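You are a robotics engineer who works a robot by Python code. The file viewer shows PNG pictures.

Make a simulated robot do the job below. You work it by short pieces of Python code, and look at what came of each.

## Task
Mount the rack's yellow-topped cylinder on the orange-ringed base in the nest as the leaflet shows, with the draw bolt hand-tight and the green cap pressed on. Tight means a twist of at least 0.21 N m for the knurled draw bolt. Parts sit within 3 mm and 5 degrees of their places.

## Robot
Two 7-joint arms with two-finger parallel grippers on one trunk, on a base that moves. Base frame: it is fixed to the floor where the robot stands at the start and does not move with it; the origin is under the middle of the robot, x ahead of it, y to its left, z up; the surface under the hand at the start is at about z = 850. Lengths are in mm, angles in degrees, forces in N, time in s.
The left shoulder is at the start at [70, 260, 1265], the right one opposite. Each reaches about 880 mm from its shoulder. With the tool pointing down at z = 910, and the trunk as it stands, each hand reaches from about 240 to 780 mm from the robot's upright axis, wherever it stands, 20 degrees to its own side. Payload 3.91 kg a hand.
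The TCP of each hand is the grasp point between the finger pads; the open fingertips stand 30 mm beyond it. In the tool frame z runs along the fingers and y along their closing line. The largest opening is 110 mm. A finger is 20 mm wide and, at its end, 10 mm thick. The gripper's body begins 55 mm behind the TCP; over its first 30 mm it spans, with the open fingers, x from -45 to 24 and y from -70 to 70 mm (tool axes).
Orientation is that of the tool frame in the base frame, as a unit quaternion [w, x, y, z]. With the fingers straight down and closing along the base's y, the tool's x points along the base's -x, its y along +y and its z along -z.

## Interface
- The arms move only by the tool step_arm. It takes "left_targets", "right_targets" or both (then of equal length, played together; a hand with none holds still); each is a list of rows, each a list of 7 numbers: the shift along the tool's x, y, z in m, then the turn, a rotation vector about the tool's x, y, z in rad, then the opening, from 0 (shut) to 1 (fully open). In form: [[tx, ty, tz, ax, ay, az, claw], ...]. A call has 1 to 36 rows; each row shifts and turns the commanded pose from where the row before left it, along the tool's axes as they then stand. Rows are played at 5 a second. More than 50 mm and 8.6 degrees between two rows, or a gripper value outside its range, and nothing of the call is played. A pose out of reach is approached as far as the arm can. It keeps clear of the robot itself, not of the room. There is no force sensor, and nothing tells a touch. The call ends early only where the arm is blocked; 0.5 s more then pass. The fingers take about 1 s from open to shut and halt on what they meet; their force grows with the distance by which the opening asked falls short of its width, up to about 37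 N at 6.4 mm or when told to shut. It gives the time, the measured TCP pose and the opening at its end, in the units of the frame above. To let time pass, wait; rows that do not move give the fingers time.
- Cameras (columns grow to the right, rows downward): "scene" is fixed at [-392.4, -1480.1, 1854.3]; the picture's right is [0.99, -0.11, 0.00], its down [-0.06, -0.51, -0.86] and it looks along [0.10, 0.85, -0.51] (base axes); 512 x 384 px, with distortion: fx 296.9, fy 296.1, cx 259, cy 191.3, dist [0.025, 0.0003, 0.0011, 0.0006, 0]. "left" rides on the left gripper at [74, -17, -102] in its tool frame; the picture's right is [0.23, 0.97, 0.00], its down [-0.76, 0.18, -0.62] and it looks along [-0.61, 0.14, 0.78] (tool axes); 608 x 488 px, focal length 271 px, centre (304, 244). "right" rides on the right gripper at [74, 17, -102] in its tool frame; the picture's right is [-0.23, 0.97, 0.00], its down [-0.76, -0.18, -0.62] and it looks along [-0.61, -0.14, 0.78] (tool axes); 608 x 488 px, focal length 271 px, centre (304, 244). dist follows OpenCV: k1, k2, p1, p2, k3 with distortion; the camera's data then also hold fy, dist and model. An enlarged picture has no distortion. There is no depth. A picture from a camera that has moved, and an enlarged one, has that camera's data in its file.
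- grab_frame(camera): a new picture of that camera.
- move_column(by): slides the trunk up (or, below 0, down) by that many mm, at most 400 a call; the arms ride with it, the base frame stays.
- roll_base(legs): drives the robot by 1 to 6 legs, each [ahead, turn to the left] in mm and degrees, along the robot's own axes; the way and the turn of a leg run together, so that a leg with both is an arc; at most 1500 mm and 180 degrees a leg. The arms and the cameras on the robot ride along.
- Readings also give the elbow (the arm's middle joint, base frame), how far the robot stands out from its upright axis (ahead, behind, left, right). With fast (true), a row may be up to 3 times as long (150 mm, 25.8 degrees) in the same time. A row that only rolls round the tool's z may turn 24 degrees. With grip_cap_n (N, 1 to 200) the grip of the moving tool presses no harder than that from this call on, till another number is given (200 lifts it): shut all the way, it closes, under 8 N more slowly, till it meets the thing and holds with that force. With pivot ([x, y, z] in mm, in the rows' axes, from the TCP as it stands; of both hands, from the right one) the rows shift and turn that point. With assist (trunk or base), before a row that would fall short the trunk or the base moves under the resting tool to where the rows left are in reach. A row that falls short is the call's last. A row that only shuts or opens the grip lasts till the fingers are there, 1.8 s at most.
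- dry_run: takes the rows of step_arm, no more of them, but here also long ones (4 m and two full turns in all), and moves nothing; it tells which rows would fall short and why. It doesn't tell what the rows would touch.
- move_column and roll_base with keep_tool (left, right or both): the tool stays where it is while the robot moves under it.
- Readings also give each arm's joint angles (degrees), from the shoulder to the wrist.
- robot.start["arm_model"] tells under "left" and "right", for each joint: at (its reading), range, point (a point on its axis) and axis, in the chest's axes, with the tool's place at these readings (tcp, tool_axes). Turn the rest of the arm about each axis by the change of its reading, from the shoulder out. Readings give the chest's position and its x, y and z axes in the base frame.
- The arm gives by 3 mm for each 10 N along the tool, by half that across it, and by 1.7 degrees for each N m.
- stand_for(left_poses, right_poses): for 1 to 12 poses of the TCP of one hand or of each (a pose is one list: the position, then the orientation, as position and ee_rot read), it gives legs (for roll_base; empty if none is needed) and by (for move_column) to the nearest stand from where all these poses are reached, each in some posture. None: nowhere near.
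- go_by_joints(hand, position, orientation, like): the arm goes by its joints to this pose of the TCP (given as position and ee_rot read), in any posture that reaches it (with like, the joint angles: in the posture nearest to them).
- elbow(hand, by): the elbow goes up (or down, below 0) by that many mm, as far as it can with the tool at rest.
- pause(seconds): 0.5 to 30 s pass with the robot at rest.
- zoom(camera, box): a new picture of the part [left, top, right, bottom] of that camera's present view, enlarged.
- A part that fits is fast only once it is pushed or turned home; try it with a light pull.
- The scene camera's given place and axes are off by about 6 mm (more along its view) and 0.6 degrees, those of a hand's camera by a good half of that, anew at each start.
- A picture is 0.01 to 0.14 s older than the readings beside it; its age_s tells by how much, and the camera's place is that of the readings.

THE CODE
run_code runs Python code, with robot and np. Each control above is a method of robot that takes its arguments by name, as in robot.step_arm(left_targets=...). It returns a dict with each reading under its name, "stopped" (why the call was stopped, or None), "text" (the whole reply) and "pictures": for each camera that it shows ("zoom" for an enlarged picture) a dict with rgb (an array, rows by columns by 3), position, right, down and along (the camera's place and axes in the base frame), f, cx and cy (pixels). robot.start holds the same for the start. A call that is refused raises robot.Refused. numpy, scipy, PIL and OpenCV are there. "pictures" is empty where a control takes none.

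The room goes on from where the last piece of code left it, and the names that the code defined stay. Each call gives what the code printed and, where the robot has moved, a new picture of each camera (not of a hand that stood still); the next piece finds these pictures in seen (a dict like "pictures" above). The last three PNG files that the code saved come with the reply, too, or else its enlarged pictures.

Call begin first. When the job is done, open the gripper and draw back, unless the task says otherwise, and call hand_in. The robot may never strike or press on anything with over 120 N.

Request:
begin()

```text
The code runs in /workdir/runs/start0.
time_s: 0.0
left_position: [447.0, 97.2, 1228.9]
left_ee_rot: [0.0, 0.0, 1.0, 0.0]
left_finger_gap: 110.0
left_joint angles: [141.0, 12.2, -117.4, 110.0, -58.1, 41.7, -172.5]
left_elbow: [318.9, 312.7, 1545.8]
right_position: [471.1, -327.4, 1181.7]
right_ee_rot: [0.0, 0.0, 1.0, 0.001]
right_finger_gap: 110.0
right_joint angles: [-32.5, 146.7, 34.3, 114.4, -56.3, 34.5, 158.3]
right_elbow: [267.2, -452.4, 1527.3]
trunk travel left (down, up): [-775.0, 165.0]
robot x, y, heading: [5.3, 0.1, 0.0]
stands out: [522.0, 284.0, 383.0, 533.0]
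chest position: [0.6, -0.6, 1263.8]
chest axes: [[1.0, 0.0, -0.0002], [0.0, 1.0, 0.0001], [0.0002, -0.0001, 1.0]]
at 0 s; pictures: scene, right, left
```

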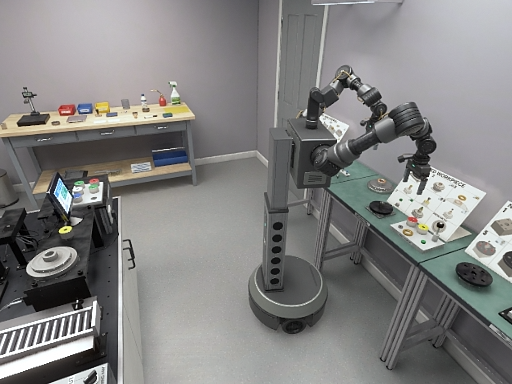

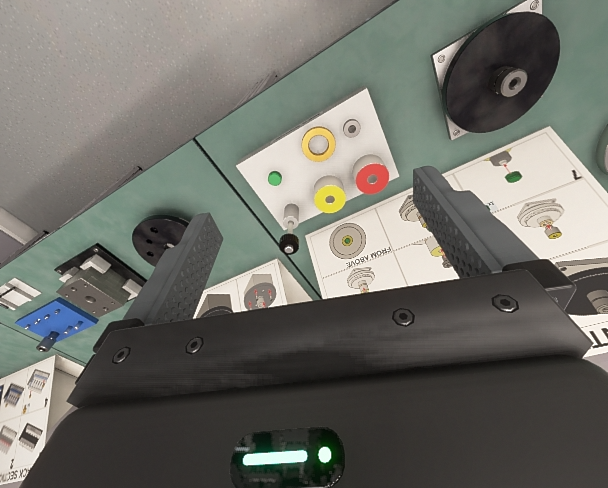

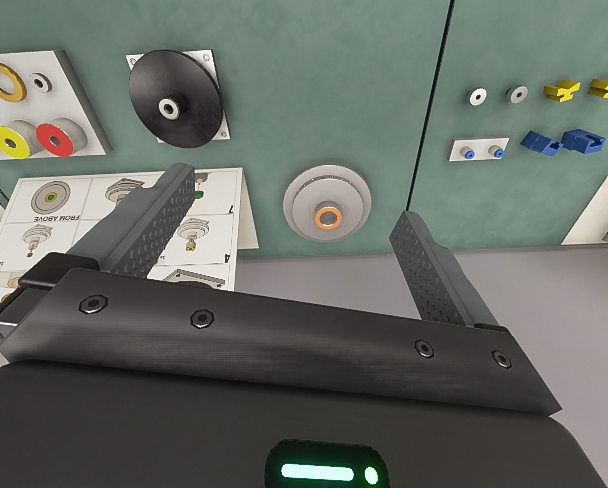

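```python
from PIL import Image
import cv2, json
print(robot.start.keys())
for k,v in robot.start['pictures'].items():
    print(k,{a:(b if a!='rgb' else b.shape) for a,b in v.items()})
print(robot.start['arm_model'])
r=robot.zoom(camera='scene',box=[380,150,500,260])
Image.fromarray(r['pictures']['zoom']['rgb']).save('z1.png')
r=robot.zoom(camera='right',box=[220,70,420,270])
Image.fromarray(r['pictures']['zoom']['rgb']).save('z2.png')
r=robot.zoom(camera='left',box=[0,150,260,330])
Image.fromarray(r['pictures']['zoom']['rgb'][::-1,::-1]).save('z3.png')
print(r['text'])
```

```text
dict_keys(['stopped', 'text', 'time_s', 'left_position', 'left_ee_rot', 'left_finger_gap', 'left_joint angles', 'left_elbow', 'right_position', 'right_ee_rot', 'right_finger_gap', 'right_joint angles', 'right_elbow', 'trunk travel left (down, up)', 'robot x, y, heading', 'stands out', 'chest position', 'chest axes', 'pictures', 'arm_model'])
scene {'position': array([ -392.4, -1480.1,  1854.3]), 'right': array([ 0.9936, -0.1127,  0.    ]), 'down': array([-0.0575, -0.507 , -0.86  ]), 'along': array([ 0.0969,  0.8546, -0.5102]), 'f': 296.9, 'cx': 259.0, 'cy': 191.3, 'fy': 296.1, 'dist': array([0.025 , 0.0003, 0.0011, 0.0006, 0.    ]), 'model': 'radial', 'age_s': 0.049, 'rgb': (384, 512, 3)}
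right {'position': array([ 396.3, -309.4, 1284.9]), 'right': array([2.285e-01, 9.736e-01, 1.000e-04]), 'down': array([ 0.7612, -0.1787,  0.6234]), 'along': array([ 0.6069, -0.1424, -0.7819]), 'f': 271.2, 'cx': 304.0, 'cy': 244.0, 'age_s': 0.038, 'rgb': (488, 608, 3)}
left {'position': array([ 373.8,   80.5, 1331.9]), 'right': array([-2.271e-01,  9.739e-01,  5.000e-04]), 'down': array([0.7635, 0.1778, 0.6209]), 'along': array([ 0.6045,  0.1414, -0.7839]), 'f': 271.2, 'cx': 304.0, 'cy': 244.0, 'age_s': 0.027, 'rgb': (488, 608, 3)}
{'left': {'at': [140.99, 12.24, -117.4, 109.99, -58.13, 41.68, -172.46], 'range': [[-66.0, 170.0], [-23.0, 147.0], [-147.0, 147.0], [2.0, 144.0], [-84.0, 84.0], [-115.0, 115.0], [-172.0, 172.0]], 'point': [[69.8, 187.9, 0.1], [69.8, 260.3, 0.1], [139.6, 284.3, 86.3], [317.3, 313.6, 283.0], [395.3, 104.5, 212.1], [446.4, 97.8, 154.2], [446.4, 97.8, 99.2]], 'axis': [[0.0, -1.0, 0.0001], [-0.7772, 0.0001, 0.6293], [-0.615, -0.2121, -0.7595], [0.6286, 0.4497, -0.6345], [-0.7407, 0.0973, -0.6648], [0.1305, 0.9915, -0.0002], [0.0004, 0.0002, 1.0]], 'slides': [False, False, False, False, False, False, False], 'tcp': [446.3, 97.8, -35.8], 'tool_axes': [[-1.0, -0.0008, 0.0004], [-0.0008, 1.0, -0.0002], [-0.0004, -0.0002, -1.0]]}, 'right': {'at': [-32.53, 146.68, 34.33, 114.42, -56.27, 34.47, 158.27], 'range': [[-66.0, 170.0], [-23.0, 147.0], [-147.0, 147.0], [2.0, 144.0], [-84.0, 84.0], [-115.0, 115.0], [-172.0, 172.0]], 'point': [[69.8, -187.7, 0.1], [69.8, -260.0, 0.1], [120.8, -322.4, 80.1], [266.6, -453.3, 261.1], [429.5, -310.4, 172.4], [470.3, -326.7, 108.5], [470.3, -326.7, 53.5]], 'axis': [[0.0, -1.0, 0.0001], [-0.8432, 0.0001, 0.5377], [0.4493, -0.5493, 0.7046], [-0.2317, 0.6901, 0.6857], [0.7658, -0.3054, 0.566], [0.3704, 0.9289, 0.0001], [0.0001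, 0.0, -1.0]], 'slides': [False, False, False, False, False, False, False], 'tcp': [470.3, -326.7, -81.5], 'tool_axes': [[-1.0, 0.0002, -0.0001], [0.0002, 1.0, 0.0], [0.0001, 0.0, -1.0]]}}
2.34 times; it has an f, cx and cy of its own
at 0 s; pictures: z1.png, z2.png, z3.png
```

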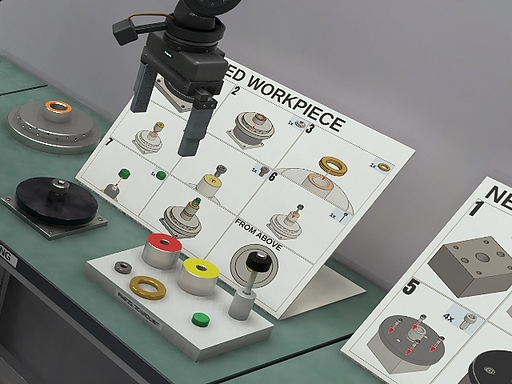

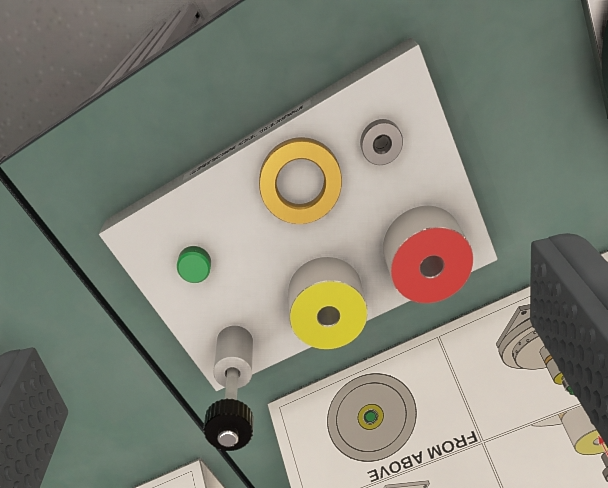

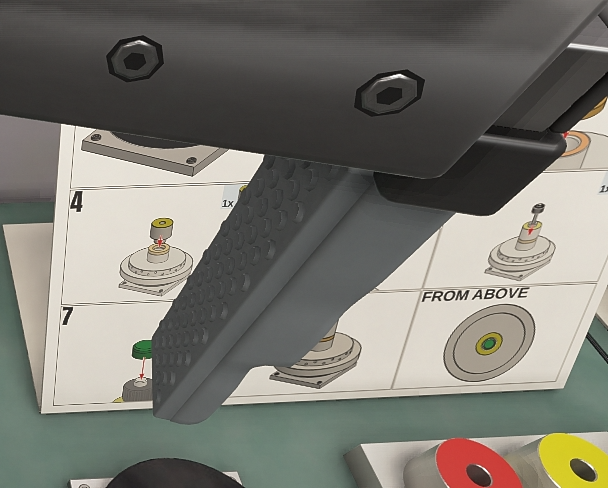

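```python
from scipy.spatial.transform import Rotation as Rot
def ray(p,u,v):
    x=(u-p['cx'])/p['f']; y=(v-p['cy'])/p.get('fy',p['f'])
    if 'dist' in p and p['dist'] is not None:
        K=np.array([[p['f'],0,p['cx']],[0,p.get('fy',p['f']),p['cy']],[0,0,1]])
        x,y=cv2.undistortPoints(np.array([[[u,v]]],float),K,np.array(p['dist'])).ravel()
    d=np.array(p['along'])+x*np.array(p['right'])+y*np.array(p['down'])
    return np.array(p['position'],float),d/np.linalg.norm(d)
def hit(p,u,v,z):
    o,d=ray(p,u,v); return o+d*(z-o[2])/d[2]
def proj(p,P):
    q=np.array(P,float)-p['position']
    z=q@p['along']; return np.array([p['cx']+p['f']*(q@p['right'])/z,p['cy']+p.get('fy',p['f'])*(q@p['down'])/z])
def tri(obs):
    A=np.zeros((3,3));b=np.zeros(3)
    rs=[ray(*o) for o in obs]
    for o,d in rs:
        M=np.eye(3)-np.outer(d,d);A+=M;b+=M@o
    P=np.linalg.solve(A,b)
    return P,[round(float(np.linalg.norm(np.cross(P-o,d))),2) for o,d in rs]
np.set_printoptions(precision=2,suppress=True,linewidth=150)
S=robot.start['pictures']
print('yellow',tri([(S['right'],329,198),(S['left'],12,142)]))
print('red',tri([(S['right'],372,179),(S['left'],54,139)]))
print('nest top',tri([(S['right'],514,82),(S['left'],169,109)]))
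print('washer',tri([(S['right'],352,129),(S['left'],39,83)]))
print('base',hit(S['left'],328,217,890),hit(S['left'],328,203,850))
for uv in [(243,168),(0,180),(259,247)]: print('leaflet',hit(S['left'],*uv,850))
for uv in [(551,127),(305,235)]: print('leaflet',hit(S['right'],*uv,850))
for uv in [(0,200),(100,138),(200,130),(400,5)]: print('edge',hit(S['right'],*uv,850))
for uv in [(452,0),(408,210),(240,258),(600,243)]: print('left edge',hit(S['left'],*uv,850))
```

```text
yellow (array([ 604.18, -318.71,  914.76]), [0.12, 0.12])
red (array([ 584.19, -252.66,  918.8 ]), [1.32, 1.32])
nest top (array([500.68, -82.23, 919.93]), [0.29, 0.29])
washer (array([ 517.4 , -269.68,  891.29]), [0.96, 0.96])
base [639.46 190.17 890.  ] [631.28 190.69 850.  ]
leaflet [595.94  16.37 850.  ]
leaflet [ 725.21 -433.11  850.  ]
leaflet [777.26  69.19 850.  ]
leaflet [597.71  30.58 850.  ]
leaflet [ 711.93 -381.4   850.  ]
edge [ 508.21 -902.67  850.  ]
edge [ 454.6  -650.71  850.  ]
edge [ 479.32 -492.96  850.  ]
edge [ 401.84 -191.88  850.  ]
left edge [299.71 264.65 850.  ]
left edge [609.67 356.02 850.  ]
left edge [820.8   29.71 850.  ]
left edge [590.83 818.83 850.  ]
at 0 s; pictures: none, as the robot has not moved
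```

```python
R0=np.diag([-1.,1,-1])
def RR(yaw=0,tilt=0,roll=0):
    return Rot.from_euler('z',yaw,degrees=True).as_matrix()@Rot.from_euler('y',-tilt,degrees=True).as_matrix()@Rot.from_euler('x',roll,degrees=True).as_matrix()@R0
def q2R(q): return Rot.from_quat([q[1],q[2],q[3],q[0]]).as_matrix()
def R2q(R):
    q=Rot.from_matrix(R).as_quat(); return [float(q[3]),float(q[0]),float(q[1]),float(q[2])]
ST={k:v for k,v in robot.start.items()}
GR={'left':1.0,'right':1.0}
def upd(r):
    for k,v in r.items():
        if k not in('pictures',): ST[k]=v
    return r
def pose(h): return np.array(ST[h+'_position'],float),q2R(ST[h+'_ee_rot'])
def mkrows(p0,Ra,p1,Rb,g,step=30,astep=7,n=None):
    rv=Rot.from_matrix(Ra.T@Rb).as_rotvec()
    if n is None: n=max(1,int(np.ceil(np.linalg.norm(p1-p0)/step)),int(np.ceil(np.degrees(np.linalg.norm(rv))/astep)))
    rows=[];Rc=Ra.copy()
    for i in range(n):
        d=Rc.T@(p1-p0)/n/1000
        rows.append([float(x) for x in d]+[float(x) for x in rv/n]+[float(g)])
        Rc=Rc@Rot.from_rotvec(rv/n).as_matrix()
    return rows
def status(h):
    p,R=pose(h)
    yaw=np.degrees(np.arctan2(-R[0,1],R[1,1]))
    print(h,'p',p,'yaw %.1f'%yaw,'z',np.round(R[:,2],3).tolist(),'gap',ST[h+'_finger_gap'],'j',ST[h+'_joint angles'],'t',ST['time_s'],'stop',ST.get('stopped'))
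def play(h,rows,**kw):
    for i in range(0,len(rows),36):
        r=upd(robot.step_arm(**{h+'_targets':rows[i:i+36]},**kw))
        if r['stopped']: print('STOPPED',r['stopped']); break
    return r
def move(h,p=None,R=None,g=None,step=30,astep=7,dry=False,quiet=False,**kw):
    p0,Ra=pose(h)
    p=p0 if p is None else np.array(p,float); R=Ra if R is None else R
    if g is None: g=GR[h]
    rows=mkrows(p0,Ra,p,R,g,step,astep)
    if dry:
        print(robot.dry_run(**{h+'_targets':rows})['text']); return
    GR[h]=g
    r=play(h,rows,**kw)
    if not quiet: status(h)
    return r
def grab(c): return robot.grab_frame(camera=c)['pictures'][c]
def zoom(c,box,name=None,flip=False):
    p=robot.zoom(camera=c,box=[int(round(b)) for b in box])['pictures']['zoom']
    if name: Image.fromarray(p['rgb'][::-1,::-1] if flip else p['rgb']).save(name)
    return p
move('right',[520,-250,1200],RR(20,30),dry=True)
```

```text
every row is in reach
at 0 s; pictures: scene
```

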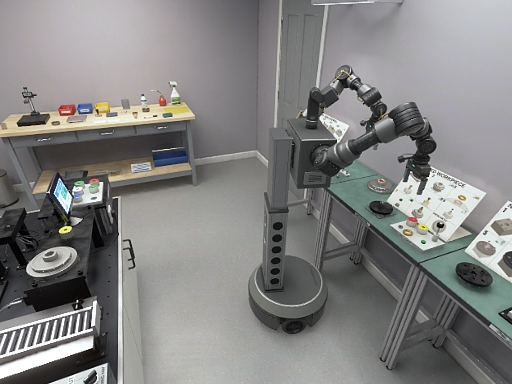

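```python
move('right',[520,-250,1200],RR(25,30))
```

```text
right p [ 519.9 -248.4 1201.2] yaw 25.0 z [0.454, 0.208, -0.866] gap 110.0 j [-38.4, 138.0, 51.8, 124.3, -50.8, 5.4, 145.8] t 1.7 stop None
at 2 s; pictures: scene, right
```

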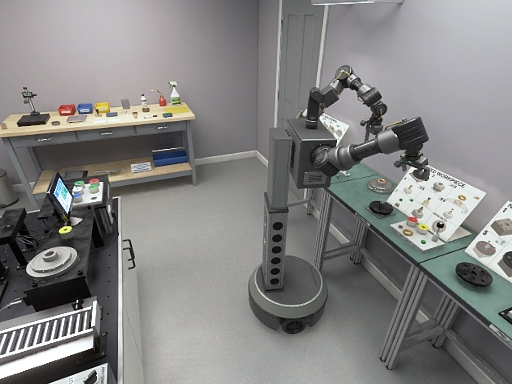

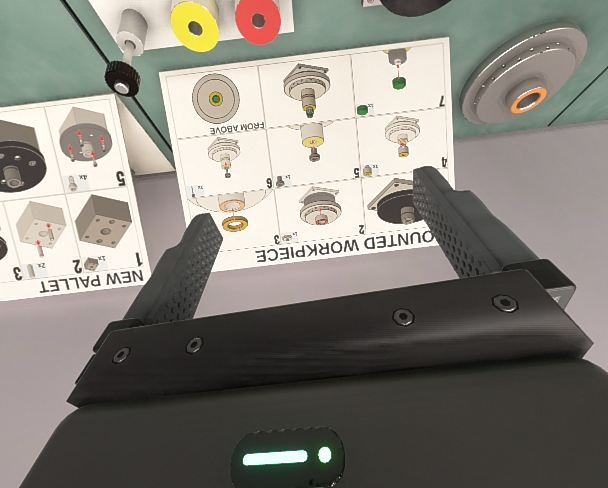

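```python
move('right',[570,-225,1215],RR(25,40))
p=grab('right')
Image.fromarray(p['rgb'][::-1,::-1]).resize((1216,976),Image.LANCZOS).save('a.png')
```

```text
right p [ 569.  -226.4 1216.1] yaw 25.0 z [0.579, 0.274, -0.768] gap 110.0 j [-43.0, 138.9, 53.9, 119.3, -45.2, -2.5, 143.0] t 2.8 stop None
at 3 s; pictures: scene, right, a.png
```

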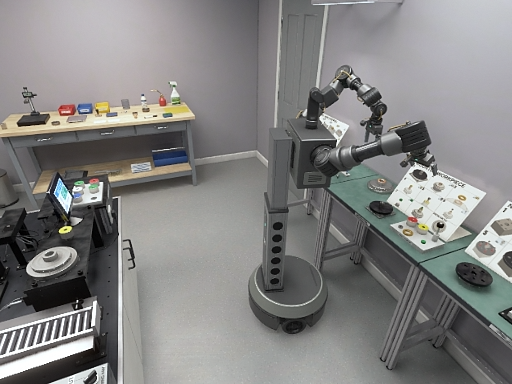

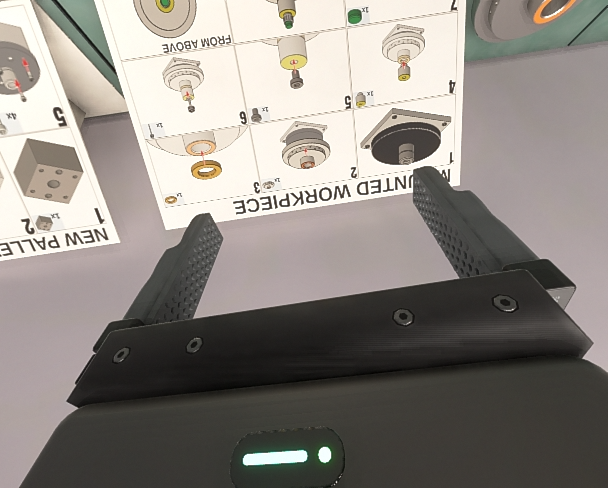

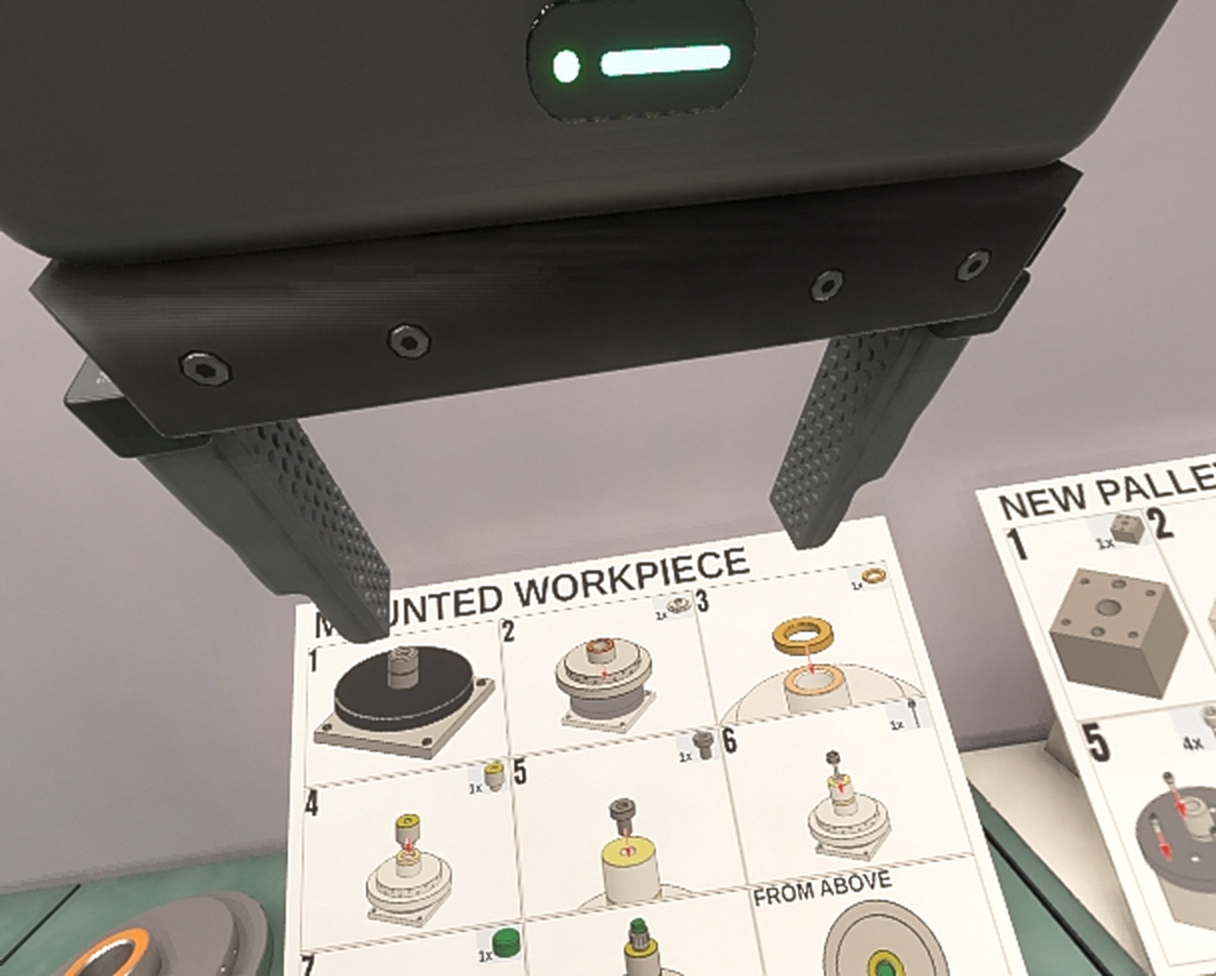

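```python
def zs(c,boxes,name,flip=True):
    ims=[]
    for b in boxes:
        a=zoom(c,b)['rgb']; ims.append(a[::-1,::-1] if flip else a)
    Image.fromarray(np.hstack(ims)).save(name)
zs('right',[[345,85,465,185],[248,105,368,205],[145,115,265,215]],'a.png')
zs('right',[[345,15,465,115],[238,28,358,128],[128,45,248,145]],'b.png')
```

```text
at 3 s; pictures: a.png, b.png
```

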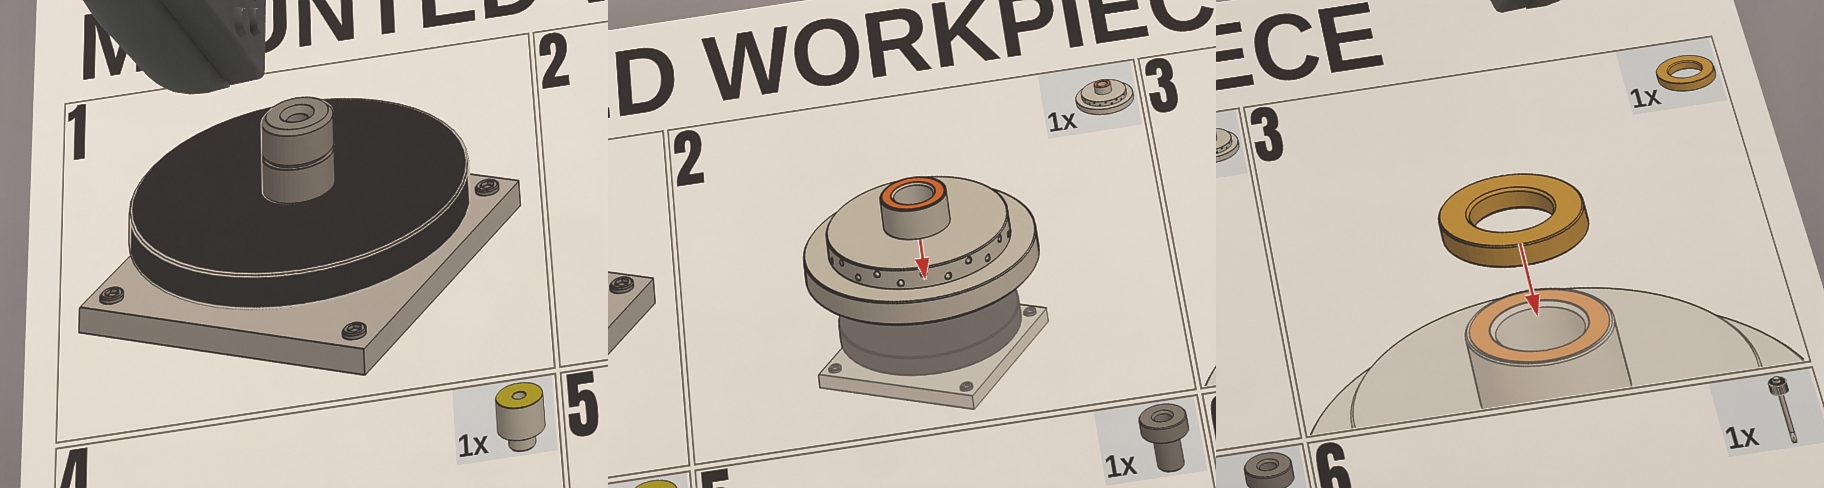

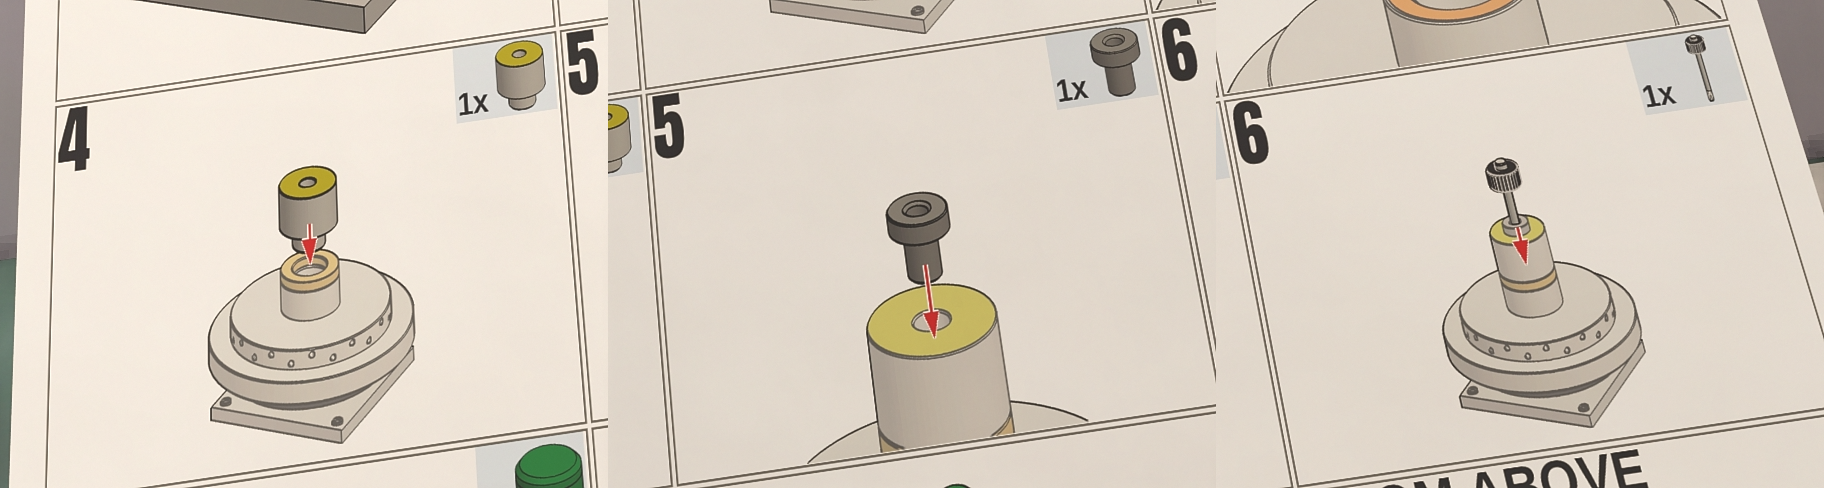

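```python
zs('right',[[350,88,380,112],[246,104,276,128],[140,120,170,144]],'c.png')
move('right',[520,-250,1170],RR(25,20))
p=grab('right')
Image.fromarray(p['rgb'][::-1,::-1]).resize((1216,976),Image.LANCZOS).save('a.png')
```

```text
right p [ 520.6 -250.4 1167.3] yaw 25.1 z [0.319, 0.144, -0.937] gap 110.0 j [-42.2, 142.9, 49.9, 119.4, -52.4, 11.7, 144.5] t 3.8 stop None
at 4 s; pictures: scene, right, c.png, a.png
```

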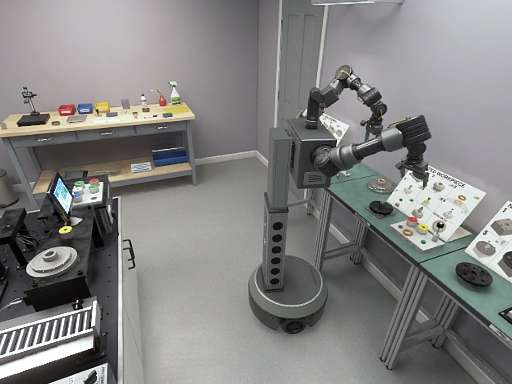

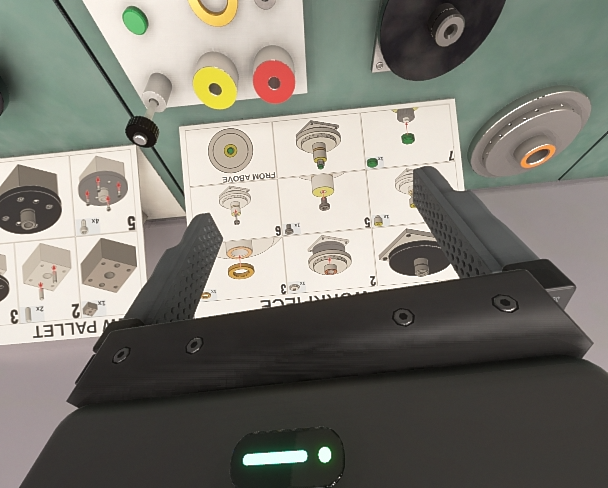

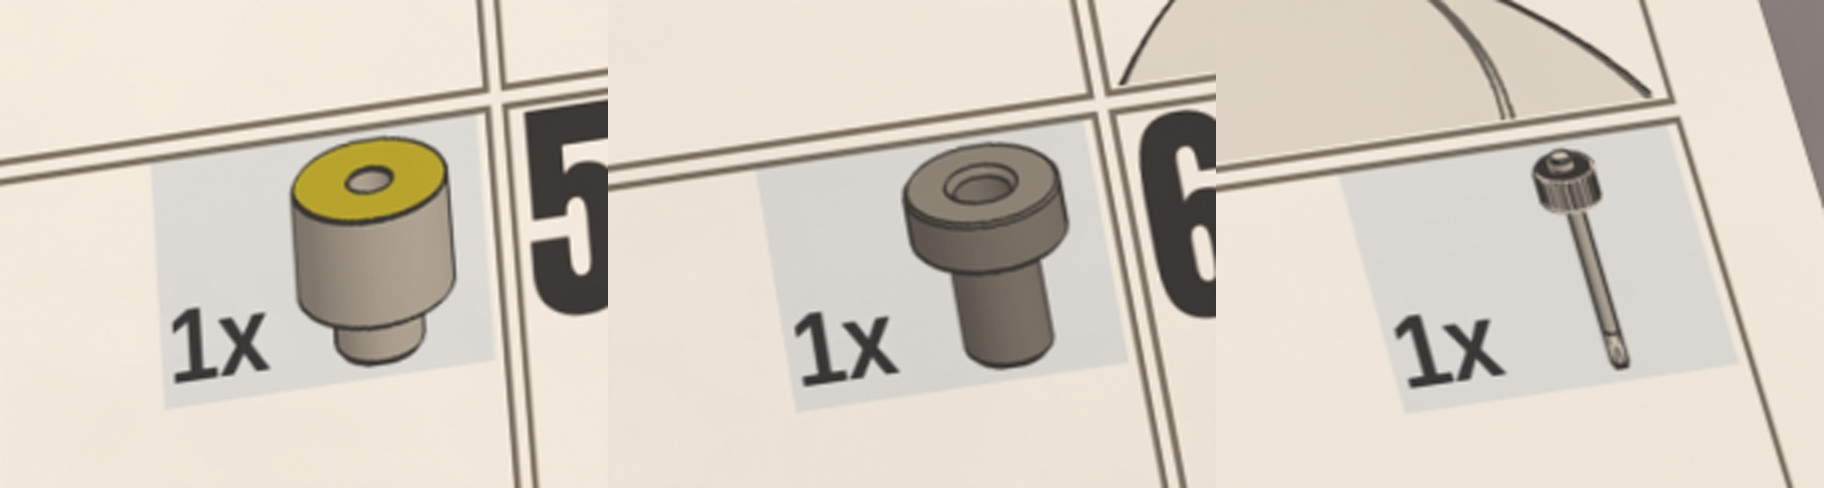

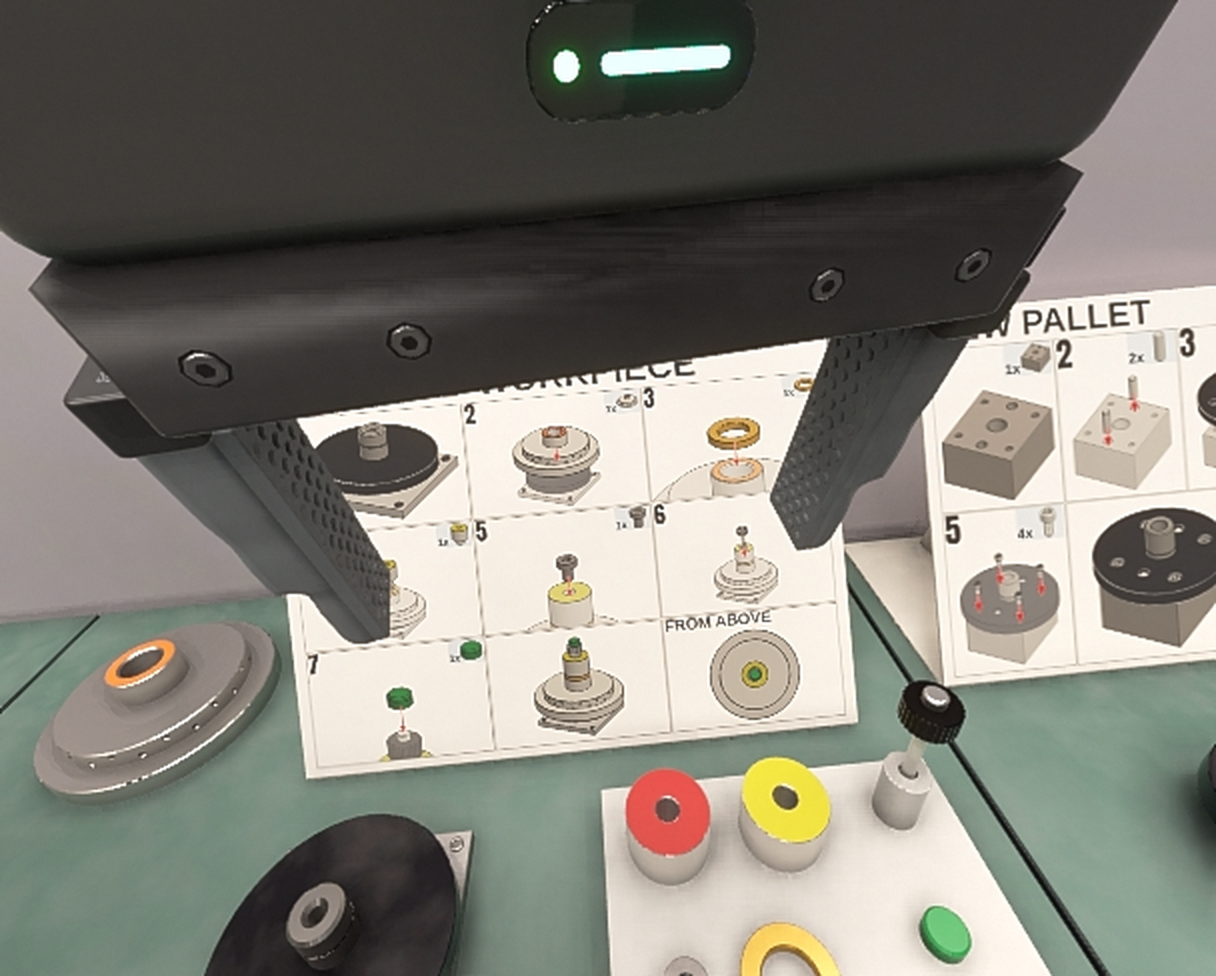

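```python
zs('right',[[362,98,458,174],[272,108,368,184],[182,116,278,192]],'a.png')
zs('right',[[460,70,600,190],[370,0,510,110],[100,0,310,160]],'b.png')
```

```text
at 4 s; pictures: a.png, b.png
```

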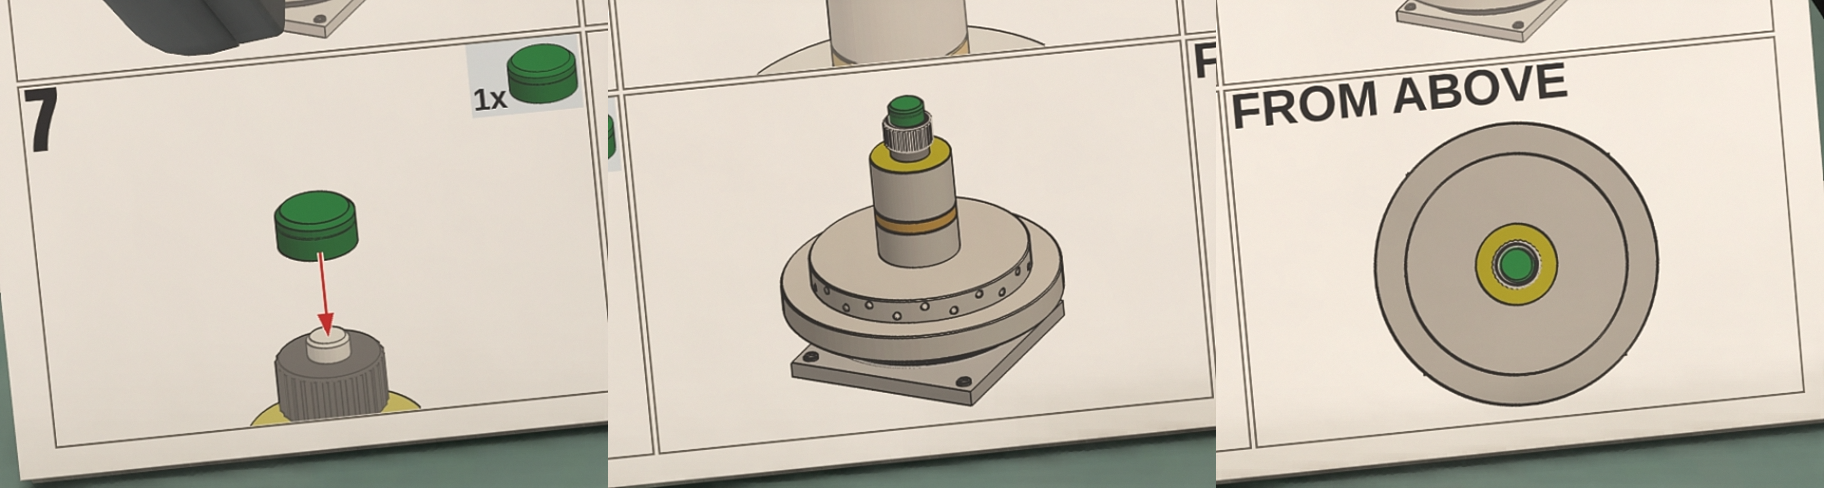

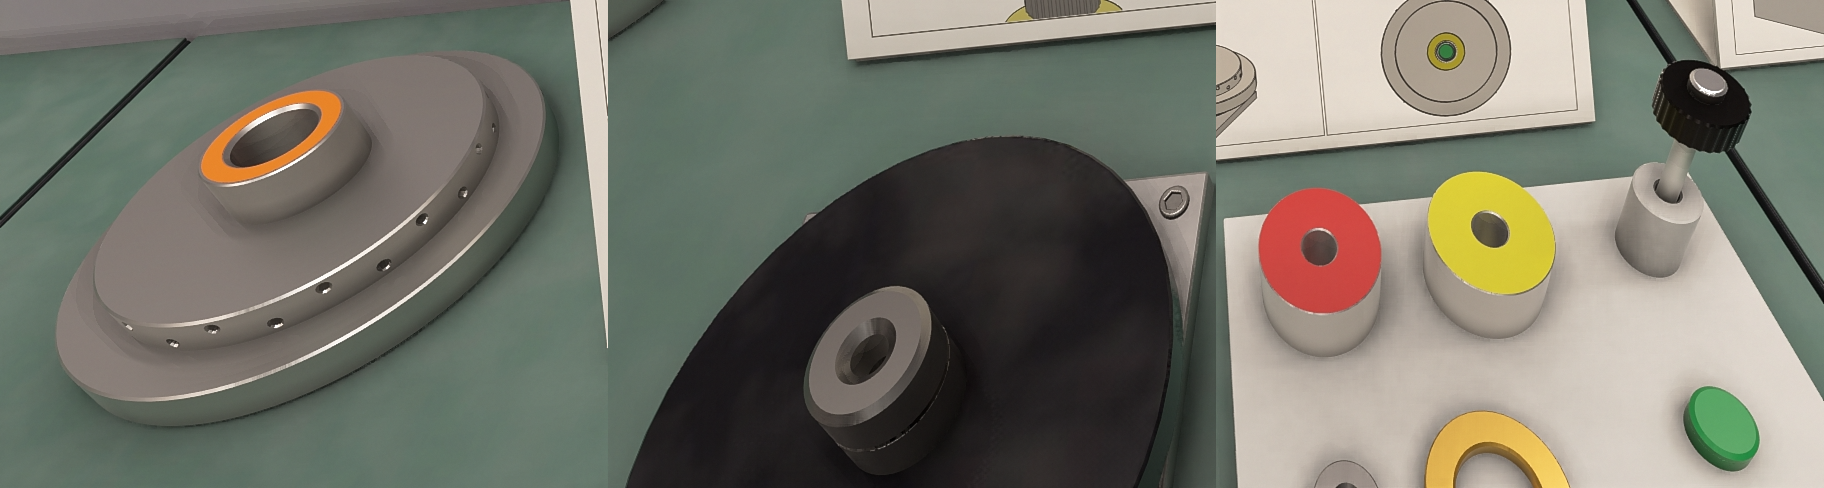

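```python
def camrel(h,p):
    P,R=pose(h)
    return R.T@(p['position']-P), R.T@np.array([p['right'],p['down'],p['along']]).T
r=robot.grab_frame(camera='right'); print(r['text']); print([k for k in r])
p=r['pictures']['right']
print(camrel('right',p))
move('right',[540,-290,1060],RR(16,0))
r=robot.grab_frame(camera='right');p=r['pictures']['right']
print(camrel('right',p)); print(r.get('right_position'))
r=upd(robot.pause(seconds=0.5)); status('right')
p=grab('right');print(camrel('right',p),p['position'])
r=upd(robot.pause(seconds=0.5)); status('right')
p=grab('right');print(camrel('right',p),p['position'])
```

```text
taken
['stopped', 'text', 'taken', 'pictures']
(array([  73.77,   17.37, -103.76]), array([[-0.23, -0.76, -0.61],
       [ 0.97, -0.18, -0.14],
       [ 0.  , -0.62,  0.78]]))
right p [ 541.  -288.  1059.9] yaw 15.6 z [-0.006, -0.001, -1.0] gap 110.0 j [-63.2, 147.0, 55.6, 100.2, -67.6, 18.8, 138.4] t 5.9 stop None
(array([  75.87,   17.61, -102.34]), array([[-0.23, -0.76, -0.61],
       [ 0.97, -0.18, -0.14],
       [ 0.  , -0.62,  0.78]]))
None
right p [ 541.2 -288.2 1059.6] yaw 15.6 z [-0.006, -0.001, -1.0] gap 110.0 j [-63.2, 147.0, 55.6, 100.2, -67.6, 18.8, 138.4] t 6.4 stop None
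(array([  75.65,   17.65, -102.34]), array([[-0.23, -0.76, -0.61],
       [ 0.97, -0.18, -0.14],
       [ 0.  , -0.62,  0.78]])) [ 464.2 -291.5 1162.4]
right p [ 541.4 -288.3 1059.5] yaw 15.6 z [-0.006, 0.001, -1.0] gap 110.0 j [-63.2, 147.0, 55.6, 100.2, -67.6, 18.8, 138.4] t 6.9 stop None
(array([  75.72,   17.88, -102.32]), array([[-0.23, -0.76, -0.61],
       [ 0.97, -0.17, -0.14],
       [ 0.  , -0.62,  0.78]])) [ 464.3 -291.6 1162.3]
at 7 s; pictures: scene, right
```

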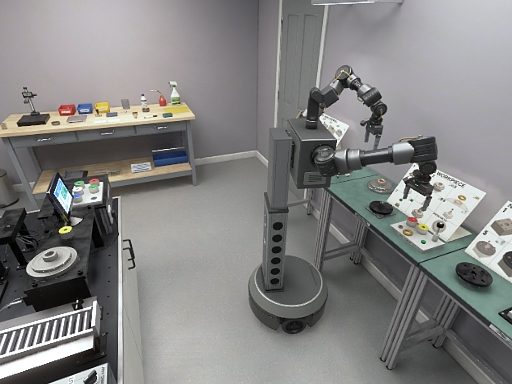

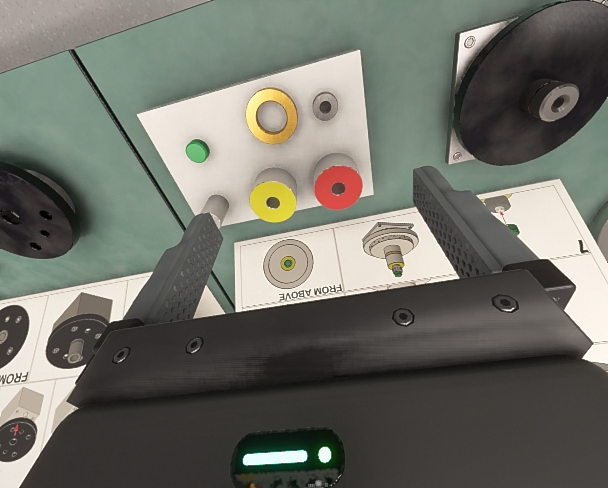

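```python
import time, pickle
EST={'yellow':([604,-319,915],28),'red':([584,-253,917],28),'nest':([500.7,-82,920],20),'bush':([517,-270,890],18),
     'ring':(hit(S['right'],318,145,888),28),'cap':(hit(S['right'],275,179,892),16),'bolt':(hit(S['right'],289,248,975),22),'base':([639,190,900],30)}
for k in EST: print(k,EST[k])
DB=[]
def zoomat(c,full,P,rad,name=None):
    uv=proj(full,P); d=(np.array(P)-full['position'])@full['along']
    if d<20: return None
    s=np.linalg.norm(np.array(P)-full['position'])/d
    w=max(41,full['f']*rad/d*s*1.35)
    if not(5<uv[0]<603 and 5<uv[1]<483): return None
    b=[uv[0]-w*1.246,uv[1]-w,uv[0]+w*1.246,uv[1]+w]
    b=[max(0,b[0]),max(0,b[1]),min(608,b[2]),min(488,b[3])]
    return zoom(c,b,name)
def survey(h,names):
    upd(robot.pause(seconds=0.5))
    full=grab(h); e={'h':h,'full':full,'pose':pose(h),'j':ST[h+'_joint angles'],'z':{},'chest':(ST['chest position'],ST['chest axes'])}
    for n in names:
        z=zoomat(h,full,*EST[n])
        if z is not None: e['z'][n]=z
    DB.append(e); print(len(DB)-1,camrel(h,full)[0],list(e['z']))
    return e
def sheet(ims,name,w=304,h=244,cols=6):
    ims=[cv2.resize(i,(w,h),interpolation=cv2.INTER_AREA) for i in ims]
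    while len(ims)%cols and len(ims)>cols: ims.append(np.zeros_like(ims[0]))
    Image.fromarray(np.vstack([np.hstack(ims[i:i+cols]) for i in range(0,len(ims),cols)])).save(name)
t=time.time()
RN=['yellow','red','nest','bush','ring','cap','bolt']
e=survey('right',RN); print(time.time()-t)
z=e['z']['yellow']; print({a:b for a,b in z.items() if a!='rgb'}); print({a:b for a,b in e['full'].items() if a!='rgb'})
sheet([z['rgb'] for z in e['z'].values()],'a.png',456,366,4)
```

```text
yellow ([604, -319, 915], 28)
red ([584, -253, 917], 28)
nest ([500.7, -82, 920], 20)
bush ([517, -270, 890], 18)
ring (array([ 530.3 , -319.98,  888.  ]), 28)
cap (array([ 565.06, -395.33,  892.  ]), 16)
bolt (array([ 639.13, -389.16,  975.  ]), 22)
base ([639, 190, 900], 30)
0 [  75.75   17.78 -102.32] ['yellow', 'red', 'nest', 'bush', 'ring', 'cap', 'bolt']
8.0223708152771
{'position': array([ 464.3, -291.7, 1162.3]), 'right': array([-0.05,  1.  , -0.  ]), 'down': array([0.78, 0.04, 0.62]), 'along': array([ 0.62,  0.03, -0.79]), 'f': 1614.0, 'cx': 494.4, 'cy': 499.9, 'age_s': 0.053}
{'position': array([ 464.3, -291.7, 1162.3]), 'right': array([-0.05,  1.  , -0.  ]), 'down': array([0.78, 0.04, 0.62]), 'along': array([ 0.62,  0.03, -0.79]), 'f': 271.2, 'cx': 304.0, 'cy': 244.0, 'age_s': 0.053}
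at 7 s; pictures: scene, a.png
```

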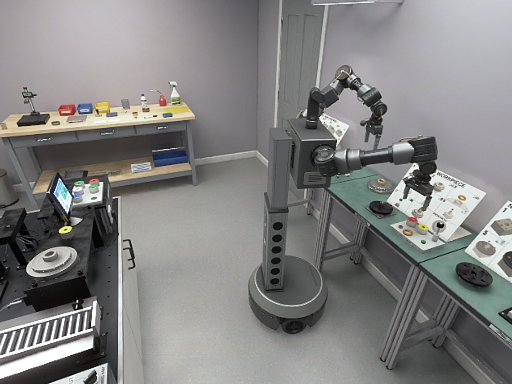

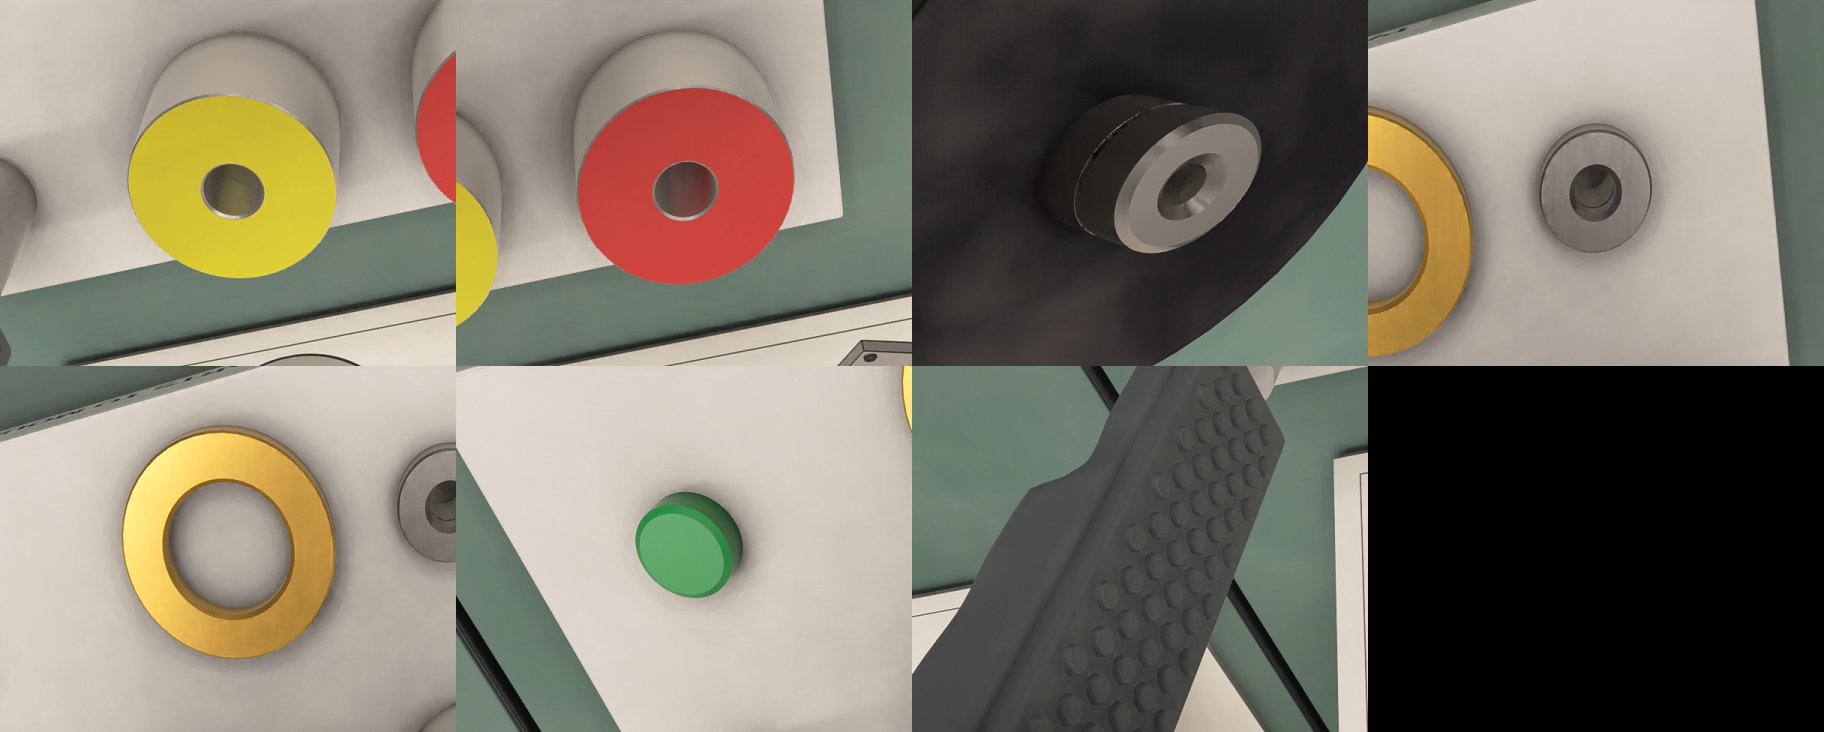

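```python
for P,yaw,tilt in [([560,-370,1070],16,0),([540,-330,1060],60,0),([540,-290,1060],100,0),([560,-290,1080],150,0)]:
    move('right',P,RR(yaw,tilt))
    survey('right',RN)
sheet([e['full']['rgb'] for e in DB[1:]],'a.png',608,488,2)
```

```text
right p [ 558.2 -371.9 1073.2] yaw 16.2 z [0.004, 0.003, -1.0] gap 110.0 j [-59.0, 142.0, 47.3, 92.7, -66.4, 22.8, 124.2] t 8.9 stop None
1 [  75.03   18.23 -100.09] ['yellow', 'red', 'bush', 'ring', 'cap', 'bolt']
right p [ 539.8 -328.5 1058.4] yaw 60.0 z [-0.001, -0.003, -1.0] gap 110.0 j [-58.5, 145.2, 45.4, 100.3, -61.0, 20.7, 90.8] t 11.3 stop None
2 [  74.14   19.27 -101.46] ['yellow', 'red', 'nest', 'bush', 'ring', 'cap', 'bolt']
right p [ 540.2 -289.9 1059.9] yaw 100.1 z [-0.001, -0.002, -1.0] gap 110.0 j [-62.9, 146.6, 55.7, 100.8, -67.7, 18.5, 54.2] t 14.2 stop None
3 [  73.4    20.14 -103.  ] ['yellow', 'red', 'nest', 'bush', 'ring']
right p [ 559.3 -288.1 1079.9] yaw 150.2 z [-0.002, 0.001, -1.0] gap 110.0 j [-65.9, 147.0, 63.1, 94.1, -75.4, 19.1, -1.3] t 16.8 stop None
4 [  73.15   20.27 -101.33] ['yellow', 'red', 'nest', 'bush', 'ring', 'cap']
at 17 s; pictures: scene, right, a.png
```

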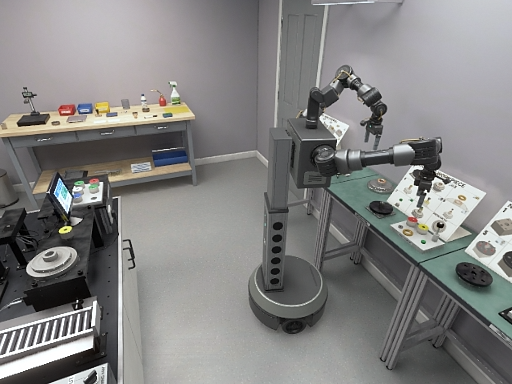

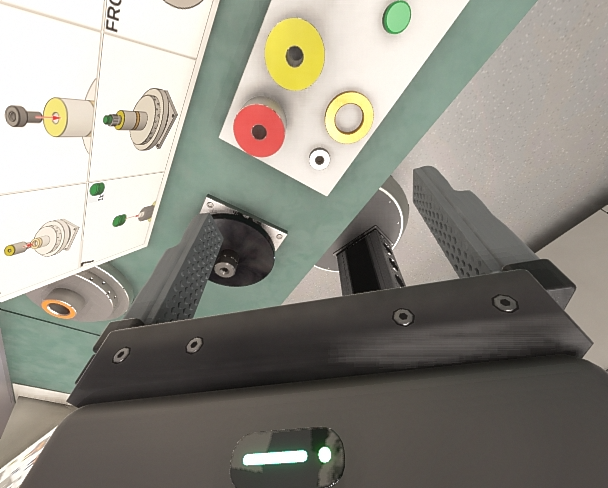

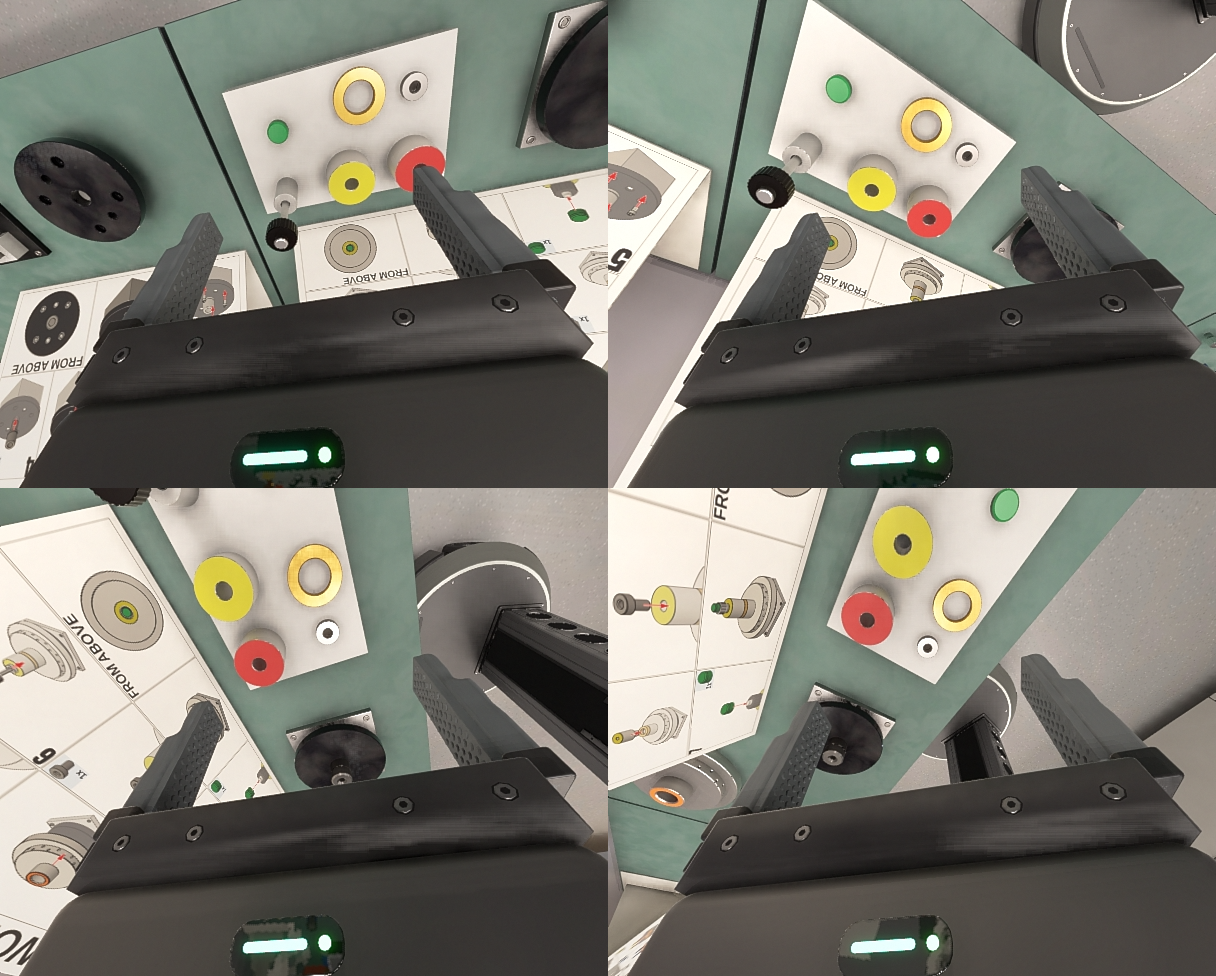

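```python
for P,yaw,tilt in [([490,-220,1060],150,0),([490,-170,1040],100,0),([470,-130,1040],55,0),([470,-120,1050],0,0),([490,-200,1070],-10,-10)]:
    move('right',P,RR(yaw,tilt))
    survey('right',RN)
sheet([e['full']['rgb'] for e in DB[5:]],'a.png',608,488,3)
```

```text
right p [ 523.3 -257.8 1070.2] yaw 149.9 z [0.003, 0.003, -1.0] gap 110.0 j [-66.2, 146.8, 65.2, 104.7, -73.8, 16.2, 9.7] t 18.6 stop None
5 [  72.64   17.57 -102.31] ['red', 'nest', 'bush', 'ring']
right p [ 519.3 -253.4 1070.2] yaw 146.9 z [0.004, 0.013, -1.0] gap 110.0 j [-66.4, 146.5, 65.7, 105.8, -73.4, 15.8, 13.7] t 19.7 stop None
6 [  72.93   18.6  -101.85] ['red', 'nest', 'bush', 'ring']
right p [ 516.5 -251.  1068.7] yaw 143.5 z [0.004, 0.013, -1.0] gap 110.0 j [-66.6, 146.7, 66.0, 106.5, -73.4, 15.5, 17.9] t 20.9 stop None
7 [  73.87   17.45 -101.76] ['red', 'nest', 'bush', 'ring']
right p [ 513.3 -246.5 1066.9] yaw 136.7 z [0.013, 0.021, -1.0] gap 110.0 j [-66.8, 146.5, 66.5, 107.8, -73.0, 14.9, 26.1] t 22.0 stop None
8 [  72.82   17.8  -103.98] ['red', 'nest', 'bush', 'ring']
right p [ 513.3 -246.5 1067.7] yaw 132.7 z [0.012, 0.017, -1.0] gap 110.0 j [-66.7, 146.7, 66.6, 107.9, -73.3, 14.9, 30.2] t 23.2 stop None
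9 [  72.77   18.47 -102.51] ['red', 'nest', 'bush', 'ring']
at 24 s; pictures: scene, right, a.png
```

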